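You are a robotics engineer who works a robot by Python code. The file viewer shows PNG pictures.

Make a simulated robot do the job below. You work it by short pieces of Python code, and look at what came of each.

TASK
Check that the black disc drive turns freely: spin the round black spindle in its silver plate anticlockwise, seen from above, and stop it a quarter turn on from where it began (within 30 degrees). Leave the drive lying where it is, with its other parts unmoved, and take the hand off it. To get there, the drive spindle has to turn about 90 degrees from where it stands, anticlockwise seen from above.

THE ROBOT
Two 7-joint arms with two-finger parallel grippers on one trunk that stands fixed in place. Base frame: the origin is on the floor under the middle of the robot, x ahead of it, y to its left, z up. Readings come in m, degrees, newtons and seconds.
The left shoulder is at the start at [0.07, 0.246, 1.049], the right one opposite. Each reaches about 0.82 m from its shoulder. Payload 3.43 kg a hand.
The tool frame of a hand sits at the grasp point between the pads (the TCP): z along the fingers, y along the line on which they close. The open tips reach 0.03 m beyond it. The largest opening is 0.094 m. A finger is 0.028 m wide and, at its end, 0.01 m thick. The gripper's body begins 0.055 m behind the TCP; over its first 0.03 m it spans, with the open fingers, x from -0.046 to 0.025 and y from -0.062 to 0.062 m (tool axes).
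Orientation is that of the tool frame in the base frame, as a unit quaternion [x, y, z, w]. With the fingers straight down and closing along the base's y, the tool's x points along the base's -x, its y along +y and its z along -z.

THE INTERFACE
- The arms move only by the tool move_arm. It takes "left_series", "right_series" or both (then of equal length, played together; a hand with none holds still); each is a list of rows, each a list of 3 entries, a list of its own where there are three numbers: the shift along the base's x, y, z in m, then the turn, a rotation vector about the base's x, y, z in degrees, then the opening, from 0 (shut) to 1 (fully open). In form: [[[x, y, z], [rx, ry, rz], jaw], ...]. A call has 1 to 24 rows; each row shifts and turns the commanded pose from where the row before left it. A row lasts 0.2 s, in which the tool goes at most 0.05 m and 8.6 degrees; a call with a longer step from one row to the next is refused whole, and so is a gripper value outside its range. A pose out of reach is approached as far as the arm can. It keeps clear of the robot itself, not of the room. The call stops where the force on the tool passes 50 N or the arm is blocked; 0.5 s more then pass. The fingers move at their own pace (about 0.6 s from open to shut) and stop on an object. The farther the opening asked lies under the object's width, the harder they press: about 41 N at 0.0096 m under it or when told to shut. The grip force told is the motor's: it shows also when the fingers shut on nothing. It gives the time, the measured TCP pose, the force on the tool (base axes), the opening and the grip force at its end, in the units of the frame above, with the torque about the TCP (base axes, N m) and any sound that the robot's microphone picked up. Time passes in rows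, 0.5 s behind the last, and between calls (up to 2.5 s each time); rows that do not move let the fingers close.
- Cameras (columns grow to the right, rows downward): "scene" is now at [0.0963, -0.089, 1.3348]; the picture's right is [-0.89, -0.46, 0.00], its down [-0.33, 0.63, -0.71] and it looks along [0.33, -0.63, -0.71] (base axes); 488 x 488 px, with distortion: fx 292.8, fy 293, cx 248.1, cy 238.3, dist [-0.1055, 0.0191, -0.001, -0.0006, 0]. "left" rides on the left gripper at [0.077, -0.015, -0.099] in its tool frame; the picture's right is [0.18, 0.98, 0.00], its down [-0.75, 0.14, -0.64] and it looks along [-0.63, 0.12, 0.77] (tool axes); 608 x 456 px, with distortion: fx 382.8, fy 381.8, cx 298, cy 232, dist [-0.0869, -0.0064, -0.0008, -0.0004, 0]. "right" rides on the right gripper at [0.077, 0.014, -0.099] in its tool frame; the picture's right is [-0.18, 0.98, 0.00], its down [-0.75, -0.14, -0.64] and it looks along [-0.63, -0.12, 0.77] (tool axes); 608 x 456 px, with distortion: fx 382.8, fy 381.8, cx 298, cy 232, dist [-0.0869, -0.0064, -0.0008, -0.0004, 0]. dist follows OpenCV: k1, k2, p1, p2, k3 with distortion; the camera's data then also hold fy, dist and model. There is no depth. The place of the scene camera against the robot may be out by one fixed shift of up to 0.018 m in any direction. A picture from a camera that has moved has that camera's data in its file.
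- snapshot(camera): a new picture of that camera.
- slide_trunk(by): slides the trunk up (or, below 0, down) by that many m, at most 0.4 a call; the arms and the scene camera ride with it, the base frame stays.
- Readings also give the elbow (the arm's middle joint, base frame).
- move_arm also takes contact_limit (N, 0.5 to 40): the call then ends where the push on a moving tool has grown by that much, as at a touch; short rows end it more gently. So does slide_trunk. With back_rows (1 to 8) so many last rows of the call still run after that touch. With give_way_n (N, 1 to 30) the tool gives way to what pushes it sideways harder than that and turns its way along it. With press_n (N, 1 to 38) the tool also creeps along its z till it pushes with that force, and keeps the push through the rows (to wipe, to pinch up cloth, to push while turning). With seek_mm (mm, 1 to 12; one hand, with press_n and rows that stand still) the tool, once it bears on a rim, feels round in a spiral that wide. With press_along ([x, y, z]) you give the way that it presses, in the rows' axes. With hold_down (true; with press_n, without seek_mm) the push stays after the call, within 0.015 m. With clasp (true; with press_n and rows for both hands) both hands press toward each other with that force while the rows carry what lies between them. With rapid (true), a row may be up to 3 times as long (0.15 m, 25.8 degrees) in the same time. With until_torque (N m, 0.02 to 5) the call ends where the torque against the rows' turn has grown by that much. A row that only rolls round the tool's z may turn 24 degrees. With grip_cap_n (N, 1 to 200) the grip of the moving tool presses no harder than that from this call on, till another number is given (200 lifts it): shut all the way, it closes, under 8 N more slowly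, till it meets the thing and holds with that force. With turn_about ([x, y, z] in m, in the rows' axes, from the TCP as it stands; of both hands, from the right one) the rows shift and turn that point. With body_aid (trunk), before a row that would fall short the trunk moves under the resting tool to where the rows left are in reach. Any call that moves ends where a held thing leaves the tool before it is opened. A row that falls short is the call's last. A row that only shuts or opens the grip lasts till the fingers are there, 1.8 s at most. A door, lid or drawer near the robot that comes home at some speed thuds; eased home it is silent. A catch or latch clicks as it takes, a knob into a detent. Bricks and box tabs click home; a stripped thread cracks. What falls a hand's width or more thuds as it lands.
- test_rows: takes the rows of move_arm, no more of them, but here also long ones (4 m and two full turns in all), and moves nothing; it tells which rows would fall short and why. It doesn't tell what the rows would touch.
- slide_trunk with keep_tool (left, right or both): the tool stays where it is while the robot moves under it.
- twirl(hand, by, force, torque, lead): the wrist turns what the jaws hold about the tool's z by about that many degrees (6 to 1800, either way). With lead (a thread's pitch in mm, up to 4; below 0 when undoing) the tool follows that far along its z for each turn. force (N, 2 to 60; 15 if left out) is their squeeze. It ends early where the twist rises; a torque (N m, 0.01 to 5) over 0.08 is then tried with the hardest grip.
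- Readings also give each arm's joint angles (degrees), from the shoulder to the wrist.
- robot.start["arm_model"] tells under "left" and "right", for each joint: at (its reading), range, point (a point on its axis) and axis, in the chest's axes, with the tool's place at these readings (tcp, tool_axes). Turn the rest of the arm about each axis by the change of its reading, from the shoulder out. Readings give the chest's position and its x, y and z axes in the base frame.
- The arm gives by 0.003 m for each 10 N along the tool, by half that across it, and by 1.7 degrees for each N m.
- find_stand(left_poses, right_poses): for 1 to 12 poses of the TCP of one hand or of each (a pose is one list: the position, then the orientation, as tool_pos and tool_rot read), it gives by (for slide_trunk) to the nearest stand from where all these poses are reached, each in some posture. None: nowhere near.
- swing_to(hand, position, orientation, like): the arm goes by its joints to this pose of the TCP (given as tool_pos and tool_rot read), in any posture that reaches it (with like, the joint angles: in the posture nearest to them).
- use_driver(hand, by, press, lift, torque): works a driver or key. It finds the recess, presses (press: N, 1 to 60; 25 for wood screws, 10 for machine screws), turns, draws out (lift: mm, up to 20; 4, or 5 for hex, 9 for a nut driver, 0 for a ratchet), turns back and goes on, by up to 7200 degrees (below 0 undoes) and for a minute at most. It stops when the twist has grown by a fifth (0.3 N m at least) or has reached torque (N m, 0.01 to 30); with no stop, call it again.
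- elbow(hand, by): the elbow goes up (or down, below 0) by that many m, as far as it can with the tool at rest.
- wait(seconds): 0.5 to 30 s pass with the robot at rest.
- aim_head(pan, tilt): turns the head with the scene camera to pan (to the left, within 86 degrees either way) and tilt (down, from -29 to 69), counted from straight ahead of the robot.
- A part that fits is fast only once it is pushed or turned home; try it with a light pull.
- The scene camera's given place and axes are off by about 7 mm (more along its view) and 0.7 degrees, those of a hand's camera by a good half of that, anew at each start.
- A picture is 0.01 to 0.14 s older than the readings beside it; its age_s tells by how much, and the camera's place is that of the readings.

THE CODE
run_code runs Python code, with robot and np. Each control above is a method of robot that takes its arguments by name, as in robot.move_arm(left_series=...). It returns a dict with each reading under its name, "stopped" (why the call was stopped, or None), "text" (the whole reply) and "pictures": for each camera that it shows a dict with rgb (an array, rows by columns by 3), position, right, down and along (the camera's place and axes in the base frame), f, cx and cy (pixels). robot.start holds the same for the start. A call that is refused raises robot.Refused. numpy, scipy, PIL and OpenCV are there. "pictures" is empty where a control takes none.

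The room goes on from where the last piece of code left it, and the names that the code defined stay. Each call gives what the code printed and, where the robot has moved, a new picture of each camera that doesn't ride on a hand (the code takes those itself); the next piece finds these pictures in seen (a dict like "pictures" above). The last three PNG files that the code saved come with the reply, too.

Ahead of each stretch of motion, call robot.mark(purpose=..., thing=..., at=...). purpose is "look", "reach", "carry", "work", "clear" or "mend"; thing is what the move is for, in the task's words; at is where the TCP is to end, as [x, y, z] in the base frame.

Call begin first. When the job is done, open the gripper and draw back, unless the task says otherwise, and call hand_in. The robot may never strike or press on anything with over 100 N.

Request:
begin()

```text
The code runs in /workdir/runs/start0.
clock: 0.0
left_tool_pos: [0.521, -0.0596, 0.9901]
left_tool_rot: [0.0, 1.0, 0.0, 0.0]
left_contact_force: [0.0, 0.0, 0.2]
left_moment: [0.03, 0.01, -0.01]
left_finger_gap: 0.0941
left_gripper_force: 0.1
left_joint angles: [118.8, -0.8, 71.0, 64.0, 90.9, 105.4, -154.2]
left_elbow: [0.3282, 0.2157, 1.1787]
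right_tool_pos: [0.357, -0.4654, 1.0293]
right_tool_rot: [0.0, 1.0, 0.0, 0.0]
right_contact_force: [-0.2, 0.1, -0.3]
right_moment: [-0.03, 0.0, 0.02]
right_finger_gap: 0.0938
right_gripper_force: 0.0
right_joint angles: [169.6, -7.0, -44.1, 112.2, 35.4, -77.6, -26.9]
right_elbow: [0.1423, -0.2314, 1.3296]
trunk travel left (down, up): [-0.629, 0.211]
chest position: [-0.0015, -0.0005, 1.0494]
chest axes: [[1.0, 0.0002, -0.0001], [-0.0002, 1.0, 0.0001], [0.0001, -0.0001, 1.0]]
head pan, tilt: [-62.6, 44.8]
at 0 s; pictures: scene
```

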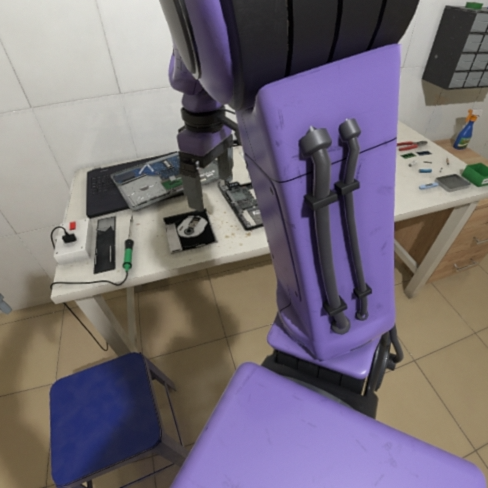

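```python
from PIL import Image
import cv2, json
print(robot.start.keys())
P={}
for c in ['scene','right','left']:
    r=robot.snapshot(camera=c)
    p=r['pictures'][c]; P[c]=p
    print(c,{k:v for k,v in p.items() if k!='rgb'})
Image.fromarray(P['right']['rgb']).resize((1216,912),Image.LANCZOS).save('right0.png')
Image.fromarray(P['left']['rgb']).save('left0.png')
Image.fromarray(P['scene']['rgb'][150:290,120:280]).resize((1120,980),Image.LANCZOS).save('scene0.png')
print(robot.start['arm_model'])
```

```text
dict_keys(['stopped', 'text', 'clock', 'left_tool_pos', 'left_tool_rot', 'left_contact_force', 'left_moment', 'left_finger_gap', 'left_gripper_force', 'left_joint angles', 'left_elbow', 'right_tool_pos', 'right_tool_rot', 'right_contact_force', 'right_moment', 'right_finger_gap', 'right_gripper_force', 'right_joint angles', 'right_elbow', 'trunk travel left (down, up)', 'chest position', 'chest axes', 'head pan, tilt', 'pictures', 'arm_model'])
scene {'position': array([ 0.0963, -0.089 ,  1.3348]), 'right': array([-0.8874, -0.461 ,  0.    ]), 'down': array([-0.3252,  0.6258, -0.709 ]), 'along': array([ 0.3269, -0.6292, -0.7052]), 'f': 292.8, 'cx': 248.1, 'cy': 238.3, 'fy': 293.0, 'dist': array([-0.1055,  0.0191, -0.001 , -0.0006,  0.    ]), 'model': 'radial', 'age_s': 0.018}
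right {'position': array([ 0.2808, -0.4508,  1.1285]), 'right': array([0.1837, 0.983 , 0.0013]), 'down': array([ 0.753 , -0.1416,  0.6426]), 'along': array([ 0.6319, -0.117 , -0.7662]), 'f': 382.8, 'cx': 298.0, 'cy': 232.0, 'fy': 381.8, 'dist': array([-0.0869, -0.0064, -0.0008, -0.0004,  0.    ]), 'model': 'radial', 'age_s': 0.046}
left {'position': array([ 0.4438, -0.0741,  1.0888]), 'right': array([-1.857e-01,  9.826e-01, -1.000e-04]), 'down': array([0.7539, 0.1425, 0.6413]), 'along': array([ 0.6302,  0.119 , -0.7673]), 'f': 382.8, 'cx': 298.0, 'cy': 232.0, 'fy': 381.8, 'dist': array([-0.0869, -0.0064, -0.0008, -0.0004,  0.    ]), 'model': 'radial', 'age_s': 0.023}
{'left': {'at': [118.84, -0.83, 70.99, 64.03, 90.92, 105.38, -154.23], 'range': [[-66.0, 170.0], [-23.0, 147.0], [-147.0, 147.0], [2.0, 144.0], [-164.0, 164.0], [-164.0, 164.0], [-172.0, 172.0]], 'point': [[0.0699, 0.1772, 0.0001], [0.0699, 0.2464, 0.0], [0.1459, 0.2452, 0.042], [0.3277, 0.2142, 0.1311], [0.4042, 0.1345, 0.1423], [0.5211, -0.0603, 0.1307], [0.5212, -0.0603, 0.0757]], 'axis': [[0.0, -1.0, 0.0001], [-0.4826, 0.0001, 0.8759], [-0.8758, 0.0145, -0.4825], [0.4604, 0.3255, -0.8259], [-0.514, 0.8563, 0.051], [0.3759, 0.78, 0.5002], [-0.0004, 0.0001, 1.0]], 'slides': [False, False, False, False, False, False, False], 'tcp': [0.5212, -0.0603, -0.0593], 'tool_axes': [[-1.0, -0.0004, -0.0004], [-0.0004, 1.0, -0.0001], [0.0004, -0.0001, -1.0]]}, 'right': {'at': [169.6, -7.01, -44.14, 112.17, 35.36, -77.61, -26.93], 'range': [[-66.0, 170.0], [-23.0, 147.0], [-147.0, 147.0], [2.0, 144.0], [-164.0, 164.0], [-164.0, 164.0], [-172.0, 172.0]], 'point': [[0.0699, -0.1769, 0.0001], [0.0699, -0.2461, 0.0001], [0.0854, -0.2355, 0.0849], [0.1431, -0.2313, 0.2814], [0.2203, -0.3091, 0.2637], [0.3569, -0.4652, 0.1703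], [0.3569, -0.4652, 0.1153]], 'axis': [[0.0, -1.0, 0.0001], [0.9836, 0.0, -0.1804], [0.179, 0.1221, 0.9762], [0.6692, 0.7123, -0.2118], [0.6003, -0.6862, -0.4108], [-0.3918, -0.7722, -0.5003], [0.0004, -0.0001, -1.0]], 'slides': [False, False, False, False, False, False, False], 'tcp': [0.3569, -0.4652, -0.0197], 'tool_axes': [[-1.0, -0.0002, -0.0004], [-0.0002, 1.0, -0.0001], [0.0004, -0.0001, -1.0]]}}
at 0 s; pictures: right0.png, left0.png, scene0.png
```

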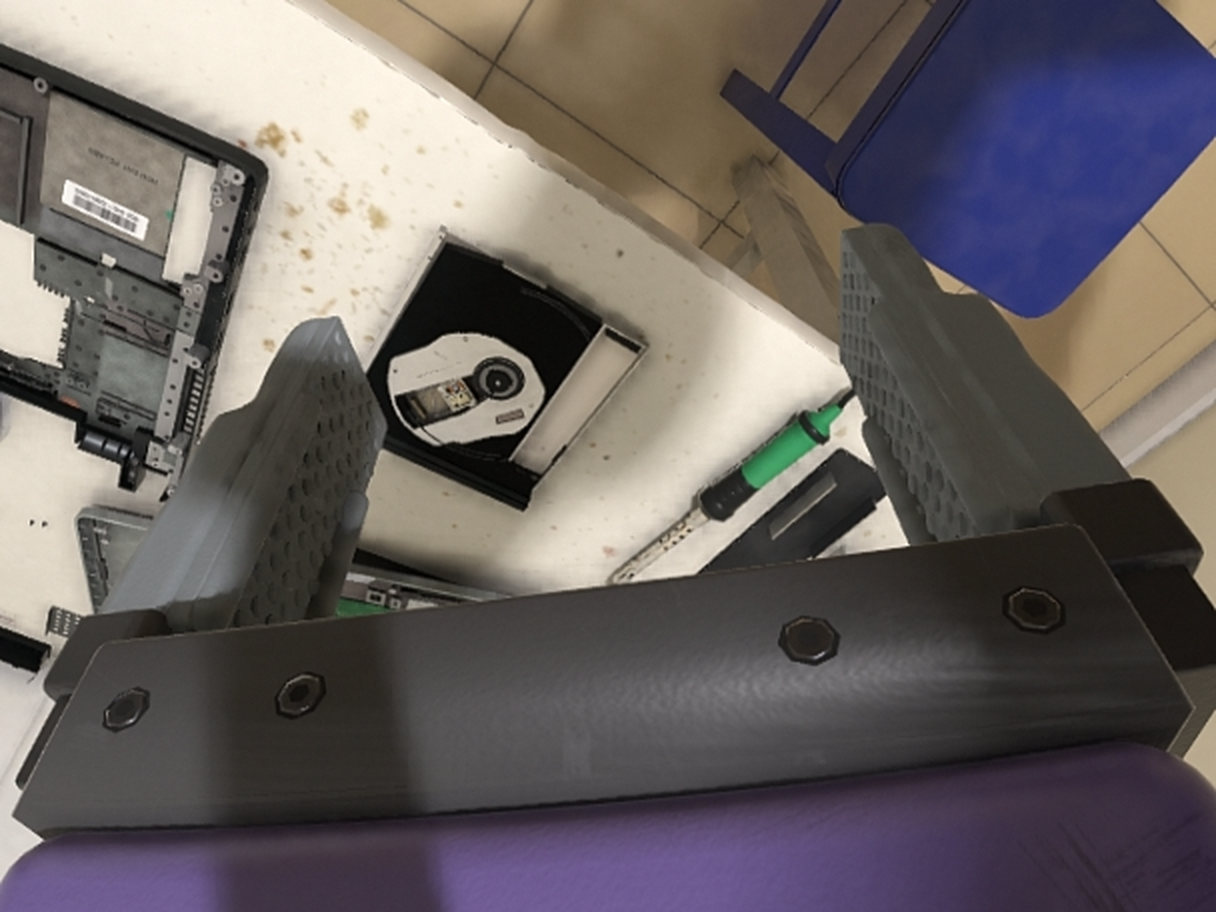

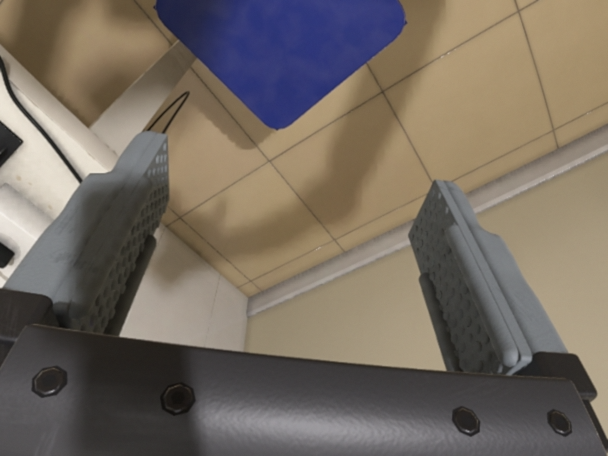

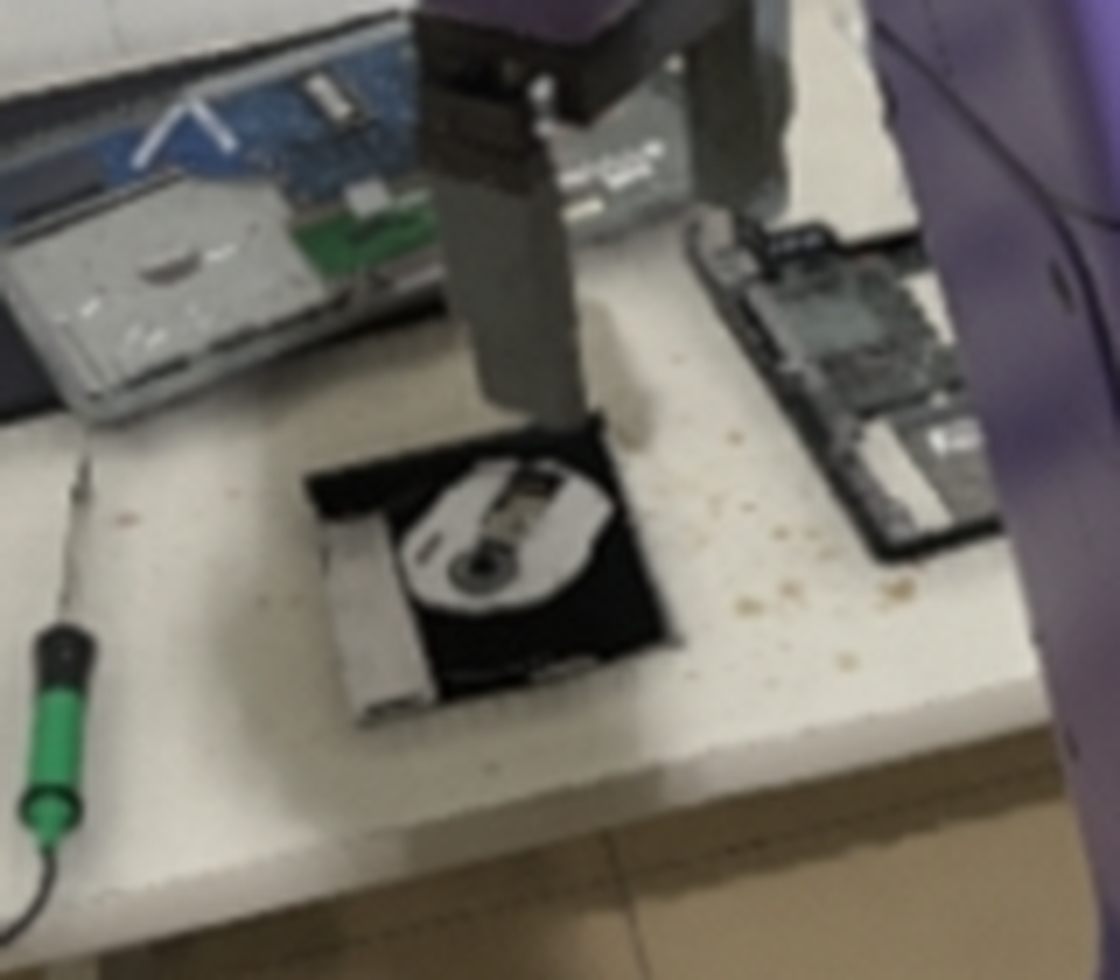

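```python
def K(p): return np.array([[p['f'],0,p['cx']],[0,p['fy'],p['cy']],[0,0,1.]])
def Rm(p): return np.array([p['right'],p['down'],p['along']]).T
def ray(p,uv):
    n=cv2.undistortPoints(np.array([[uv]],float),K(p),np.array(p['dist'],float))[0,0]
    d=Rm(p)@np.array([n[0],n[1],1]); return np.array(p['position']),d/np.linalg.norm(d)
def tri(obs):
    A=np.zeros((3,3));b=np.zeros(3);rs=[]
    for p,uv in obs:
        o,d=ray(p,uv);M=np.eye(3)-np.outer(d,d);A+=M;b+=M@o;rs.append((o,M))
    x=np.linalg.solve(A,b);return x,[np.linalg.norm(M@(x-o)) for o,M in rs]
def onz(p,uv,z):
    o,d=ray(p,uv);return o+d*(z-o[2])/d[2]
def proj(p,X):
    X=np.atleast_2d(np.array(X,float)); c=(X-p['position'])@Rm(p)
    return cv2.projectPoints(c,np.zeros(3),np.zeros(3),K(p),np.array(p['dist'],float))[0][:,0]
def crop(p,x0,y0,x1,y1,s,name):
    Image.fromarray(p['rgb'][y0:y1,x0:x1]).resize(((x1-x0)*s,(y1-y0)*s),Image.BICUBIC).save(name)
sc=lambda x,y:(120+(x+.5)/7-.5,150+(y+.5)/7-.5)
rr=lambda x,y:((x+.5)/2-.5,(y+.5)/2-.5)
for n,a,b in [('spindle',(482,568),(499,379)),('c1',(362,722),(646,346)),('c2',(678,642),(443,230)),('c3',(306,481),(527,510)),('stain',(898,591),(271,135)),('stain2',(846,660),(360,118)),('stain3',(748,606),(377,216)),('red',(127,519),(608,551))]:
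    print(n,tri([(P['scene'],sc(*a)),(P['right'],rr(*b))]))
crop(P['right'],170,100,340,270,6,'r0c.png')
```

```text
spindle (array([ 0.52096264, -0.55026494,  0.75826956]), [np.float64(0.007632458589645506), np.float64(0.007632458589645448)])
c1 (array([ 0.51781935, -0.46334833,  0.75139752]), [np.float64(0.006667538861761148), np.float64(0.006667538861761165)])
c2 (array([ 0.42603029, -0.55197164,  0.76090427]), [np.float64(0.008041787613363674), np.float64(0.008041787613363553)])
c3 (array([ 0.62803059, -0.56233023,  0.75348262]), [np.float64(0.005311388987530264), np.float64(0.005311388987530404)])
stain (array([ 0.36040851, -0.61229784,  0.76965081]), [np.float64(0.0076004261214073585), np.float64(0.007600426121407374)])
stain2 (array([ 0.36242913, -0.57100546,  0.76615467]), [np.float64(0.006794053048480156), np.float64(0.006794053048480226)])
stain3 (array([ 0.41120532, -0.58107161,  0.76304779]), [np.float64(0.00787743550142751), np.float64(0.007877435501427422)])
red (array([ 0.69775172, -0.51870369,  0.73601093]), [np.float64(0.006444722234325461), np.float64(0.006444722234325483)])
at 0 s; pictures: r0c.png
```

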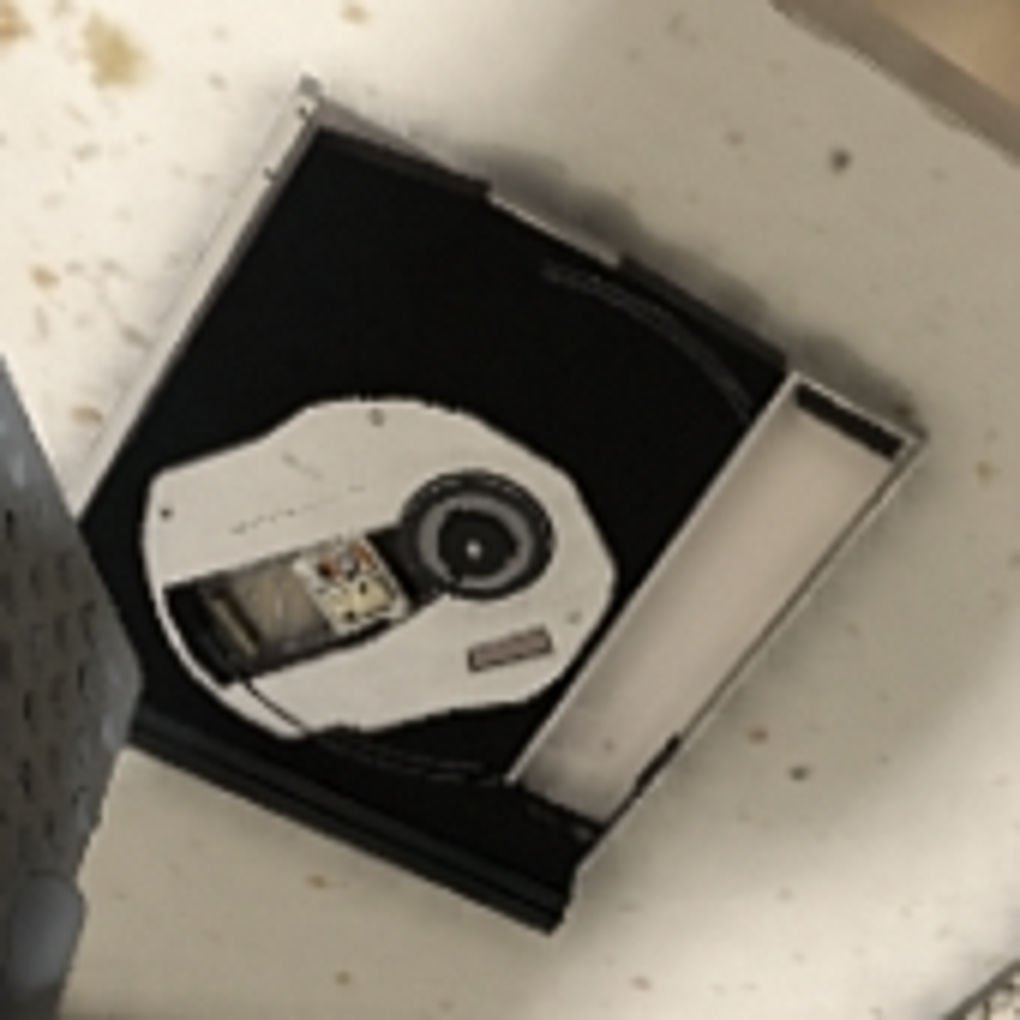

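```python
from scipy.spatial.transform import Rotation as Rot
cur=np.array(robot.start['right_tool_pos'])
for y0 in [0,-45,-90]:
    rows=[[list(np.array([0.52,-0.55,0.87])-cur),[0,0,y0],0.5],[[0,0,-0.08],[0,0,0],0.5],[[0,0,0],[0,0,90],0.5],[[0,0,0.12],[0,0,0],0.5]]
    r=robot.test_rows(right_series=rows); print(y0,r['text'])
for z in [0.74,0.75,0.76,0.77]:
    p=P['right']; f=lambda x,y:(170+(x+.5)/6-.5,100+(y+.5)/6-.5)
    a,b,c=[onz(p,f(*u),z) for u in [(308,85),(925,435),(552,932)]]
    print(z,onz(p,f(474,547),z),np.linalg.norm(a-b),np.linalg.norm(b-c),np.linalg.norm(onz(p,f(400,535),z)-onz(p,f(553,535),z)), onz(P['scene'],sc(482,568),z))
```

```text
0 every row is in reach
-45 every row is in reach
-90 every row is in reach
0.74 [ 0.52554577 -0.55715227  0.74      ] 0.1332810655176445 0.15639580332868078 0.030978329737764754 [ 0.5439786  -0.56629002  0.74      ]
0.75 [ 0.51924601 -0.55441476  0.75      ] 0.12985040746056215 0.15237017132536854 0.030180946732931622 [ 0.53645206 -0.55826564  0.75      ]
0.76 [ 0.51294625 -0.55167725  0.76      ] 0.1264197494034799 0.14834453932205632 0.029383563728098597 [ 0.52892552 -0.55024127  0.76      ]
0.77 [ 0.50664649 -0.54893974  0.77      ] 0.12298909134639764 0.14431890731874408 0.028586180723265554 [ 0.52139898 -0.54221689  0.77      ]
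at 0 s; pictures: scene
```

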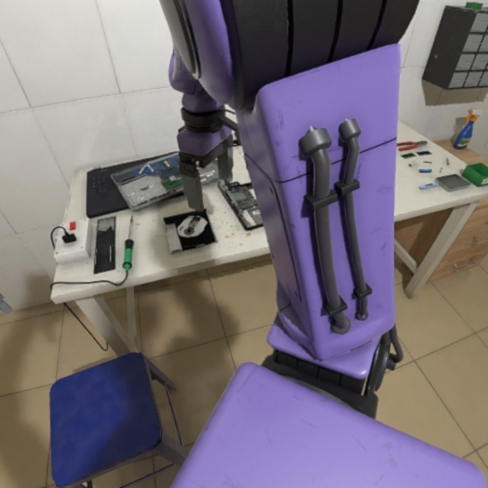

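```python
def smooth(d,rot,j0,j1,n):
    t=np.linspace(0,1,n+1); s=t*t*(3-2*t); ds=np.diff(s)
    return [[[float(v) for v in np.array(d)*k],[float(v) for v in np.array(rot)*k],float(j0+(j1-j0)*u)] for k,u in zip(ds,s[1:])]
def show(r):
    print({k:r[k] for k in r if k.startswith('right') or k in('stopped','clock')})
tgt=np.array([0.515,-0.552,0.85])
robot.mark(purpose="reach",thing="drive spindle",at=tgt.tolist())
r=robot.move_arm(right_series=smooth(tgt-cur,[0,0,0],1,0.45,10)); print(r['text'])
P1=robot.snapshot(camera='right')['pictures']['right']
print({k:v for k,v in P1.items() if k!='rgb'})
crop(P1,0,0,608,456,2,'r1.png')
```

```text
clock: 2.6
left_tool_pos: [0.5211, -0.0598, 0.9899]
left_tool_rot: [0.0, 1.0, 0.0, 0.0]
left_contact_force: [0.0, -0.9, -0.3]
left_moment: [-0.02, 0.0, 0.01]
left_finger_gap: 0.0941
left_gripper_force: 0.2
left_joint angles: [118.8, -0.8, 71.0, 64.0, 90.9, 105.3, -154.2]
left_elbow: [0.3287, 0.2147, 1.1793]
right_tool_pos: [0.5153, -0.553, 0.8509]
right_tool_rot: [-0.001, 1.0, -0.001, 0.0]
right_contact_force: [0.5, 0.4, -0.9]
right_moment: [0.0, 0.01, 0.0]
right_finger_gap: 0.0442
right_gripper_force: 0.1
right_joint angles: [126.4, 15.3, -36.6, 72.1, 43.1, -68.3, -28.9]
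right_elbow: [0.3054, -0.3413, 1.1901]
right joints allow a turn about the tool's z of: [210.0, -190.0]
trunk travel left (down, up): [-0.629, 0.211]
chest position: [-0.0015, -0.0005, 1.0498]
chest axes: [[1.0, 0.0, -0.0001], [0.0, 1.0, 0.0002], [0.0001, -0.0002, 1.0]]
head pan, tilt: [-62.6, 44.8]
{'position': array([ 0.4378, -0.5382,  0.9499]), 'right': array([ 0.1832,  0.983 , -0.0024]), 'down': array([ 0.7548, -0.1391,  0.641 ]), 'along': array([ 0.6298, -0.1193, -0.7675]), 'f': 382.8, 'cx': 298.0, 'cy': 232.0, 'fy': 381.8, 'dist': array([-0.0869, -0.0064, -0.0008, -0.0004,  0.    ]), 'model': 'radial', 'age_s': 0.018}
at 3 s; pictures: scene, r1.png
```

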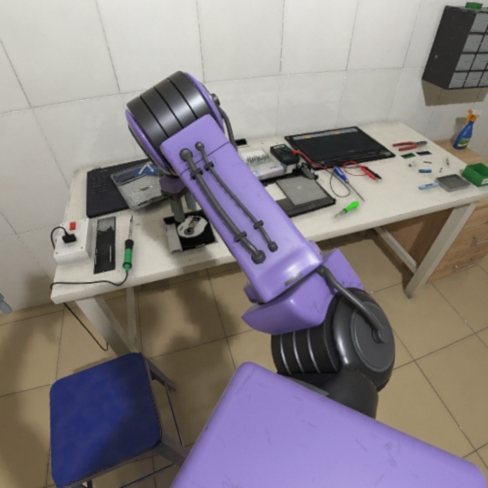

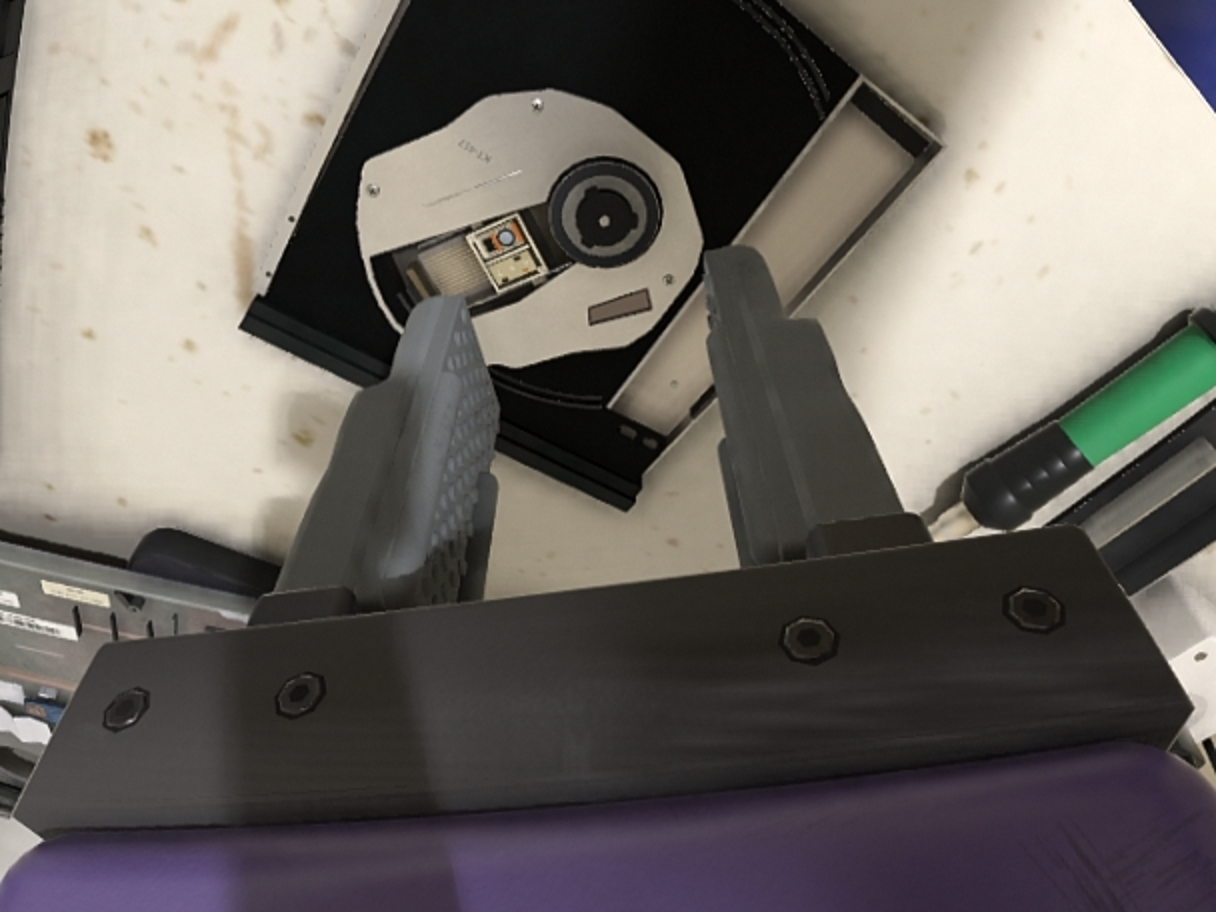

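```python
def avgshot(c,n=6):
    ps=[robot.snapshot(camera=c)['pictures'][c] for _ in range(n)]
    p=dict(ps[-1]); p['rgb']=np.mean([q['rgb'].astype(float) for q in ps],0).round().astype(np.uint8); return p
P1=avgshot('right',3); R1=r
print({k:v for k,v in P1.items() if k!='rgb'})
def cropg(p,x0,y0,x1,y1,s,name,g=0.55):
    a=(255*(p['rgb'][y0:y1,x0:x1]/255.)**g).astype(np.uint8)
    Image.fromarray(a).resize(((x1-x0)*s,(y1-y0)*s),Image.BICUBIC).save(name)
cropg(P1,262,66,342,146,12,'a.png')
cropg(P['right'],229,169,269,209,24,'b.png')
f0=lambda x,y:(170+(x+.5)/6-.5,100+(y+.5)/6-.5)
for n,a,b in [('pin',(474,547),(604,221)),('s1',(377,417),(538,104)),('s2',(166,513),(373,190)),('s3',(574,617),(668,280)),('c1',(925,435),(943,145)),('c3',(552,932),(627,511)),('c4',(795,372),(862,75)),('c5',(508,782),(608,407)),('lab',(472,672),(589,325)),('lab2',(551,648),(651,311))]:
    print(n,tri([(P['right'],f0(*a)),(P1,rr(*b))]))
```

```text
{'position': array([ 0.4378, -0.5382,  0.9499]), 'right': array([ 0.1832,  0.983 , -0.0024]), 'down': array([ 0.7548, -0.1391,  0.641 ]), 'along': array([ 0.6298, -0.1193, -0.7675]), 'f': 382.8, 'cx': 298.0, 'cy': 232.0, 'fy': 381.8, 'dist': array([-0.0869, -0.0064, -0.0008, -0.0004,  0.    ]), 'model': 'radial', 'age_s': 0.018}
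pin (array([ 0.51307249, -0.55119199,  0.76046728]), [np.float64(0.0005344375305729561), np.float64(0.0005344375305728248)])
s1 (array([ 0.48211066, -0.56142159,  0.7595939 ]), [np.float64(0.0004994393590281507), np.float64(0.0004994393590285979)])
s2 (array([ 0.49453214, -0.60726512,  0.75958171]), [np.float64(0.0004953184264425278), np.float64(0.0004953184264425329)])
s3 (array([ 0.53358065, -0.536871  ,  0.75885189]), [np.float64(0.0001532471268860771), np.float64(0.00015324712688609014)])
c1 (array([ 0.51021946, -0.46269536,  0.75202243]), [np.float64(0.0010681316245984055), np.float64(0.001068131624598335)])
c3 (array([ 0.61200796, -0.56078241,  0.76362082]), [np.float64(0.00033315360786806094), np.float64(0.0003331536078681545)])
c4 (array([ 0.48950717, -0.48442008,  0.75569435]), [np.float64(0.0003693576434483807), np.float64(0.000369357643448315)])
c5 (array([ 0.57133767, -0.56013645,  0.76025707]), [np.float64(0.0002508693761940896), np.float64(0.00025086937619428923)])
lab (array([ 0.54456234, -0.56090595,  0.7566928 ]), [np.float64(0.0001968313494706153), np.float64(0.00019683134947042313)])
lab2 (array([ 0.54215414, -0.5432275 ,  0.75727053]), [np.float64(0.0010317202800936211), np.float64(0.0010317202800937141)])
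at 3 s; pictures: a.png, b.png
```

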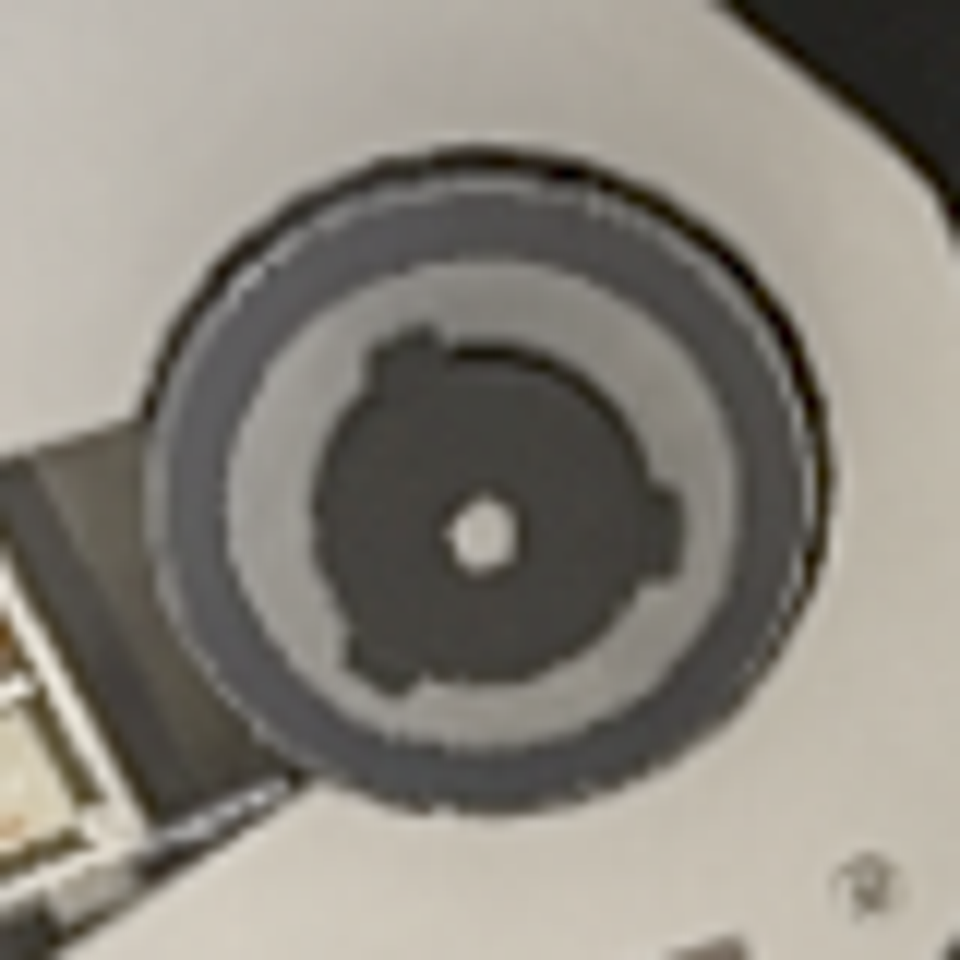

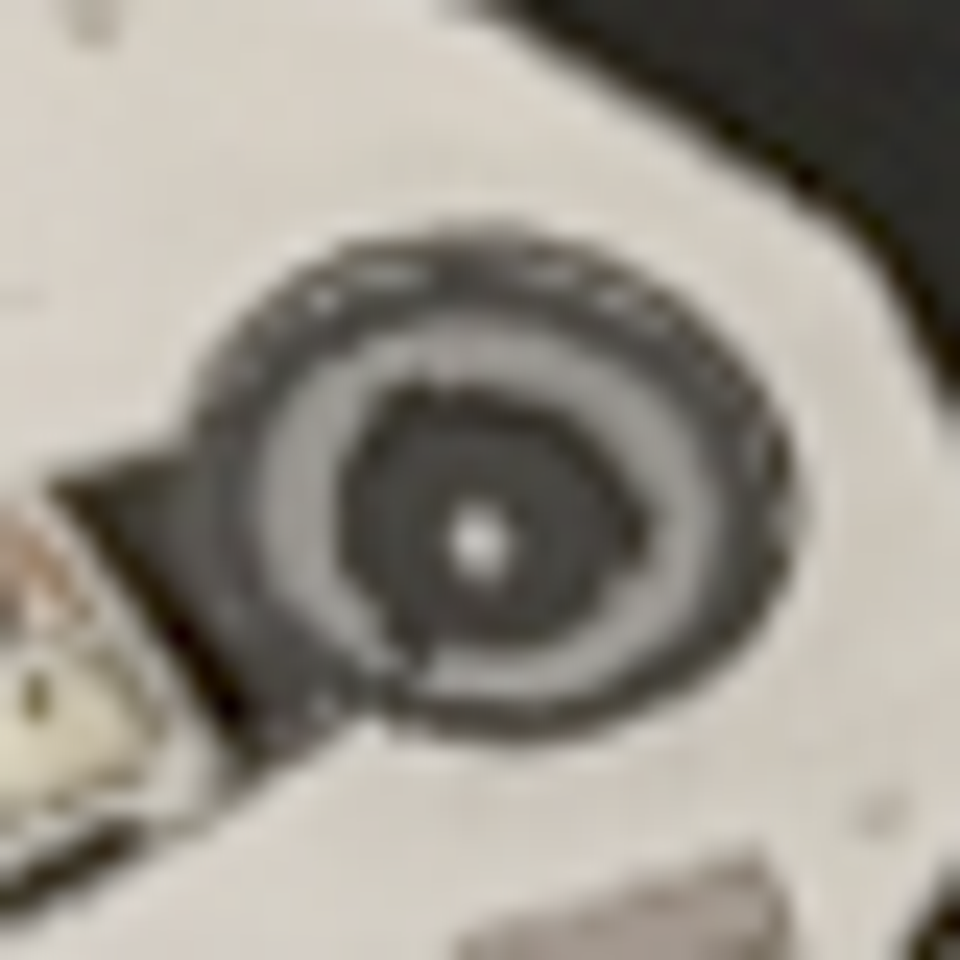

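```python
from PIL import ImageDraw
def tile(p,x0,y0,w,h,s,g=0.6,pts=None):
    a=(255*(p['rgb'][y0:y0+h,x0:x0+w]/255.)**g).astype(np.uint8)
    im=Image.fromarray(a).resize((w*s,h*s),Image.BICUBIC)
    if pts is not None:
        d=ImageDraw.Draw(im)
        for u,v in pts:
            x=(u+.5-x0)*s;y=(v+.5-y0)*s; d.ellipse([x-2,y-2,x+2,y+2],fill=(255,0,0))
    return im
def hcat(ims,name):
    W=sum(i.width for i in ims);H=max(i.height for i in ims);o=Image.new('RGB',(W,H));x=0
    for i in ims:o.paste(i,(x,0));x+=i.width
    o.save(name)
def toolpts(r,pts):
    return np.array(r['right_tool_pos'])+Rot.from_quat(r['right_tool_rot']).apply(pts)
def fp(r):
    g=r['right_finger_gap']/2
    return toolpts(r,[[x,s*(g+t),0.03] for x in(-.014,-.007,0,.007,.014) for s in(-1,1) for t in (0,.01)]+[[0,0,.03]])
P0=P['right']
hcat([tile(P0,100,140,110,150,5,pts=proj(P0,fp(robot.start))),tile(P0,400,100,110,150,5,pts=proj(P0,fp(robot.start)))],'a.png')
hcat([tile(P1,160,130,110,150,5,pts=proj(P1,fp(R1))),tile(P1,330,110,110,150,5,pts=proj(P1,fp(R1)))],'b.png')
hcat([tile(P['left'],70,115,110,150,5),tile(P['left'],395,165,110,150,5)],'c.png')
print(proj(P1,fp(R1))[-1])
```

```text
[297.74176715 175.61779748]
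at 3 s; pictures: a.png, b.png, c.png
```

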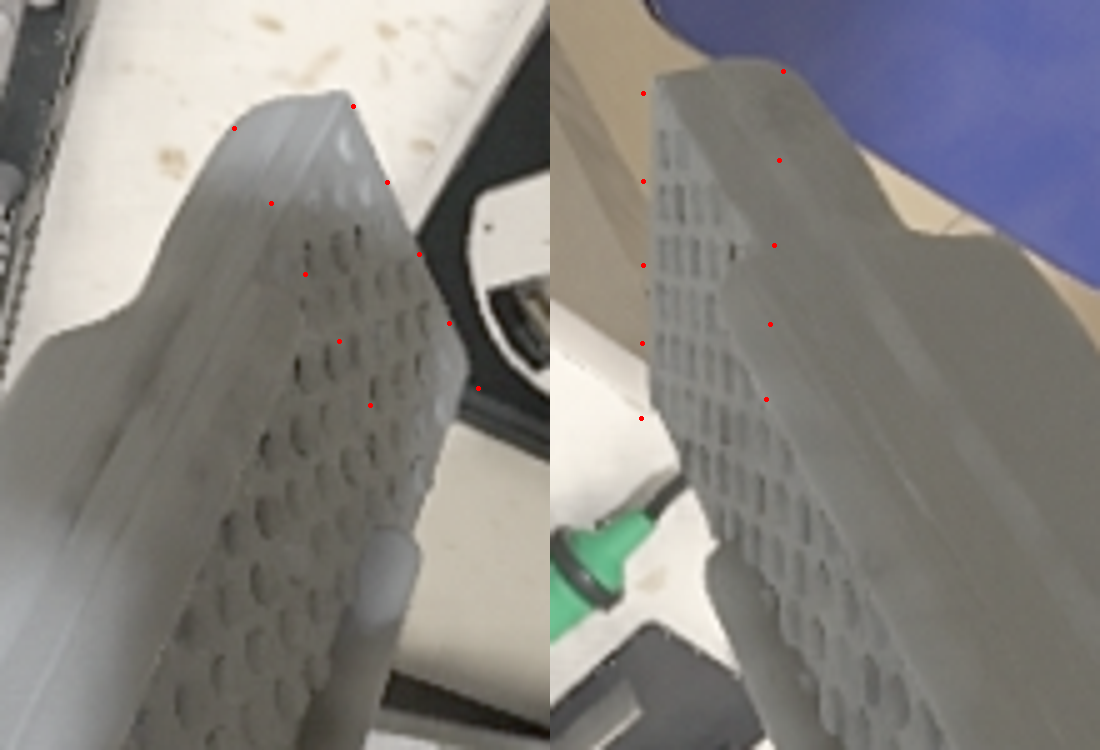

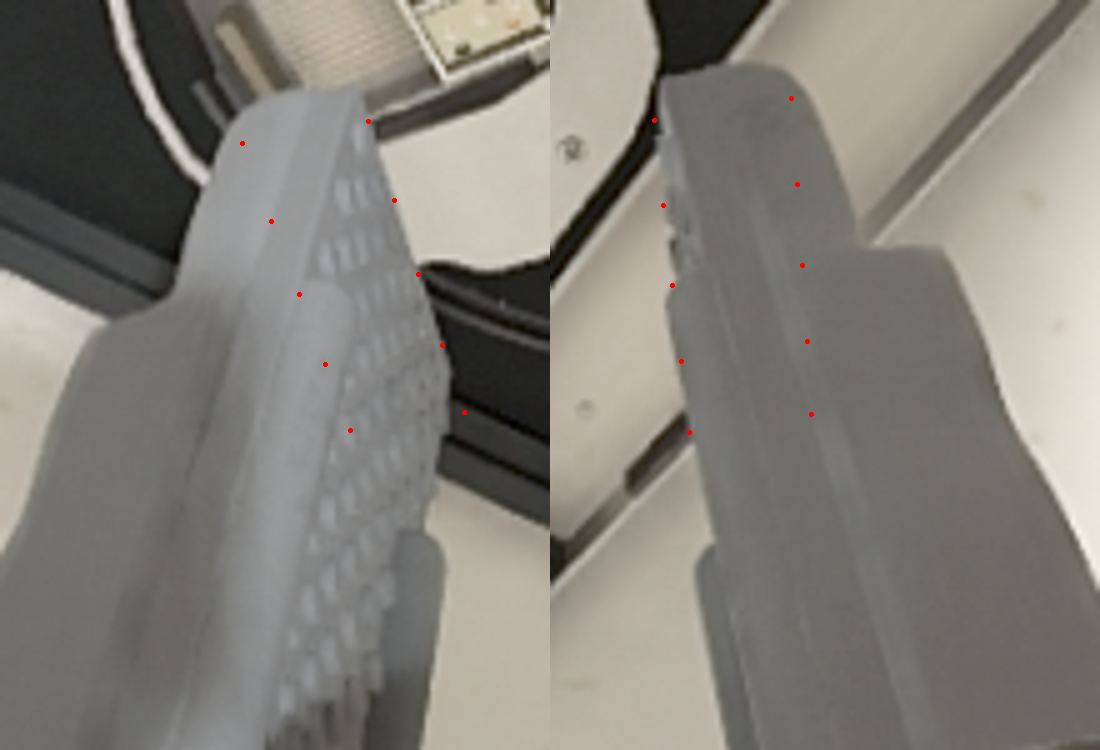

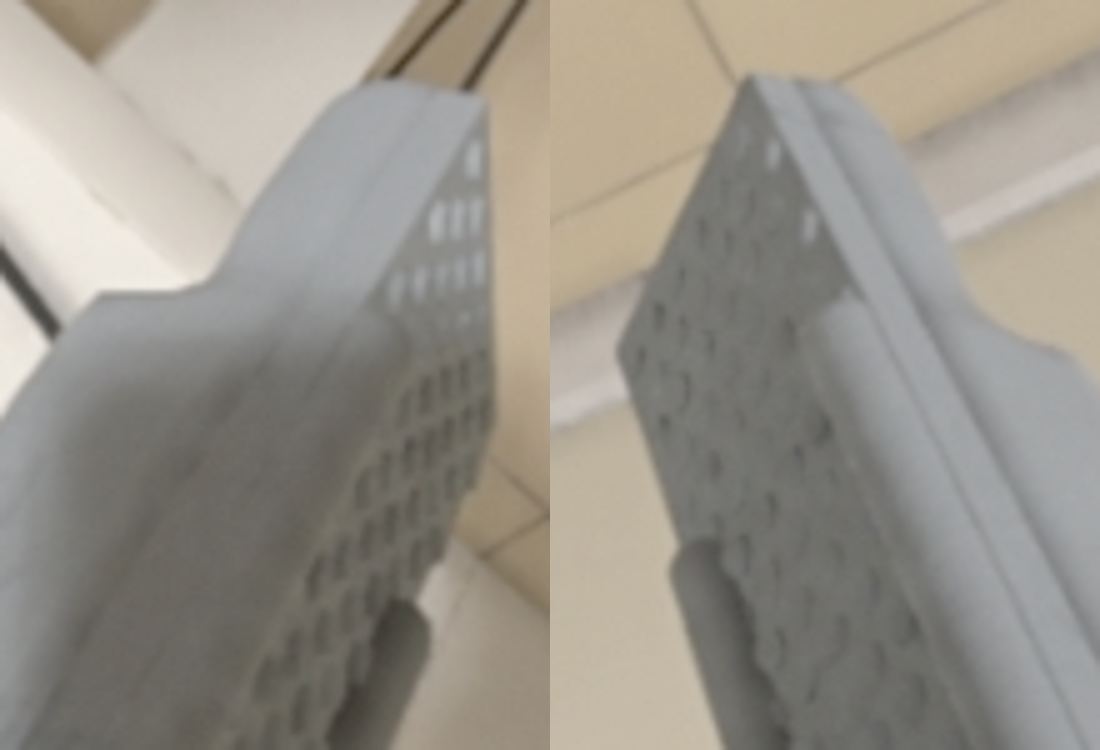

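```python
from scipy.optimize import least_squares
def tp(x0,y0,s,x,y): return (x0+(x+.5)/s-.5,y0+(y+.5)/s-.5)
def symfit(p,r,ul,ur,g=None):
    g=(r['right_finger_gap'] if g is None else g)/2
    f=lambda q:(proj(p,toolpts(r,[[q[0],q[1]-g,q[2]],[q[0],q[1]+g,q[2]]]))-np.array([ul,ur])).ravel()
    s=least_squares(f,[0,0,.03],x_scale=1e-3,diff_step=None);return (s.x*1000).round(2),s.fun.round(2)
for dg in [0,0.001,0.002]:
    print(dg)
    print('open near',symfit(P0,robot.start,tp(100,140,5,346,91),tp(400,100,5,652-550,76),0.094+dg))
    print('open far',symfit(P0,robot.start,tp(100,140,5,470,368),tp(400,100,5,650-550,398),0.094+dg))
    print('half near',symfit(P1,R1,tp(160,130,5,359,91),tp(330,110,5,659-550,78),0.0442+dg))
# spindle features
a=lambda x,y:tp(262,66,12,x,y); b=lambda x,y:tp(229,169,24,x,y)
print('pin',tri([(P1,a(482,535)),(P0,b(478,541))]))
print('ring',tri([(P1,a(483,505)),(P0,b(489,508))]))
print('screw',tri([(P1,a(869,888)),(P0,b(878,815))]))
```

```text
0
open near (array([15.54,  0.35, 29.4 ]), array([ 0.03,  0.15, -0.02, -0.14]))
open far (array([-11.61,   0.39,  29.34]), array([ 0.06,  0.39, -0.05, -0.37]))
half near (array([17.76,  0.63, 28.14]), array([-0.16, -0.88,  0.14,  0.85]))
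0.001
open near (array([14.89,  0.19, 30.77]), array([ 0.03,  0.15, -0.02, -0.14]))
open far (array([-12.55,   0.24,  30.71]), array([ 0.06,  0.39, -0.05, -0.37]))
half near (array([16.41,  0.31, 31.02]), array([-0.16, -0.88,  0.14,  0.85]))
0.002
open near (array([14.25,  0.04, 32.14]), array([ 0.03,  0.15, -0.02, -0.14]))
open far (array([-13.48,   0.09,  32.08]), array([ 0.06,  0.39, -0.05, -0.37]))
half near (array([ 1.506e+01, -1.000e-02,  3.389e+01]), array([-0.16, -0.88,  0.14,  0.85]))
pin (array([ 0.51238828, -0.5510565 ,  0.76210185]), [np.float64(0.0004836991056734883), np.float64(0.00048369910567332445)])
ring (array([ 0.51226251, -0.55086748,  0.75936593]), [np.float64(0.00035430311579697513), np.float64(0.0003543031157965757)])
screw (array([ 0.53285152, -0.53676995,  0.76004471]), [np.float64(0.00018307842182456623), np.float64(0.00018307842182450193)])
at 3 s; pictures: none, as the robot has not moved
```

```python
def topview(p,c,z,half=0.02,n=600,g=0.55):
    # picture right = +x, up = +y (as seen from above)
    xs=np.linspace(-half,half,n);X,Y=np.meshgrid(c[0]+xs,c[1]-xs)
    uv=proj(p,np.c_[X.ravel(),Y.ravel(),np.full(n*n,z)]).reshape(n,n,2).astype(np.float32)
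    im=cv2.remap(p['rgb'],uv[...,0],uv[...,1],cv2.INTER_CUBIC)
    return Image.fromarray((255*(im/255.)**g).astype(np.uint8))
def ringprof(p,c,rad):
    th=np.radians(np.arange(360));uv=proj(p,np.c_[c[0]+rad*np.cos(th),c[1]+rad*np.sin(th),np.full(360,c[2])]).astype(np.float32)
    return cv2.remap(p['rgb'].mean(2).astype(np.float32),uv[None,:,0],uv[None,:,1],cv2.INTER_CUBIC)[0]
c1=onz(P1,a(482,532),0.762)
for u in [(682,530),(402,340),(372,680)]:
    d=onz(P1,a(*u),0.762)-c1; print(np.degrees(np.arctan2(d[1],d[0])),np.linalg.norm(d))
for u in [(312,520),(500,685),(610,405)]:
    print('hub r',np.linalg.norm(onz(P1,a(*u),0.762)-c1))
v=ringprof(P1,c1,0.0079); print('phase',np.degrees(np.angle(-(v*np.exp(3j*np.radians(np.arange(360)))).sum()))/3%120, c1)
hcat([topview(P1,c1,0.762),topview(P1,c1,0.759,half=0.11,g=0.8)],'a.png')
```

```text
80.22044288502963 0.008468713567426173
-168.612562527432 0.008958072340792706
-45.71062308132073 0.008191801941343387
hub r 0.007209910459447052
hub r 0.006969252472502563
hub r 0.007679389265709744
phase 71.55420837787904 [ 0.51265433 -0.55069441  0.762     ]
at 3 s; pictures: a.png
```

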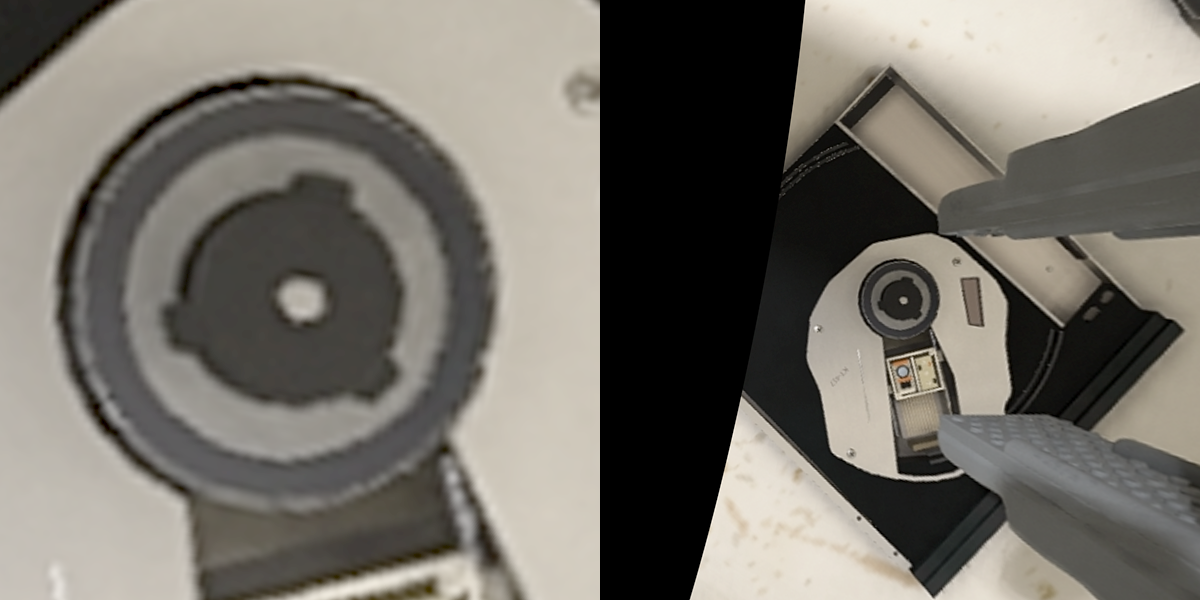

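```python
tgt=np.array([0.5138,-0.5508,0.804])
robot.mark(purpose="reach",thing="drive spindle",at=tgt.tolist())
R2=robot.move_arm(right_series=smooth(tgt-np.array([0.515,-0.552,0.85]),[0,0,15],0.45,0.22,6)); show(R2)
P2=avgshot('right',3); R2=robot.snapshot(camera='right'); show(R2)
crop(P2,0,0,608,456,2,'r2.png')
tile(P2,230,100,140,140,7).save('a.png')
```

```text
{'stopped': None, 'clock': 4.4, 'right_tool_pos': [0.5135, -0.5519, 0.8042], 'right_tool_rot': [-0.132, 0.991, 0.001, -0.002], 'right_contact_force': [-0.1, -0.6, -0.6], 'right_moment': [0.0, 0.02, -0.01], 'right_finger_gap': 0.0219, 'right_gripper_force': 0.1, 'right_joint angles': [122.6, 18.6, -32.1, 71.7, 39.0, -62.0, -44.9], 'right_elbow': [0.3117, -0.352, 1.1743], "right joints allow a turn about the tool's z of": [220.0, -170.0]}
{'stopped': None}
at 4 s; pictures: scene, r2.png, a.png
```

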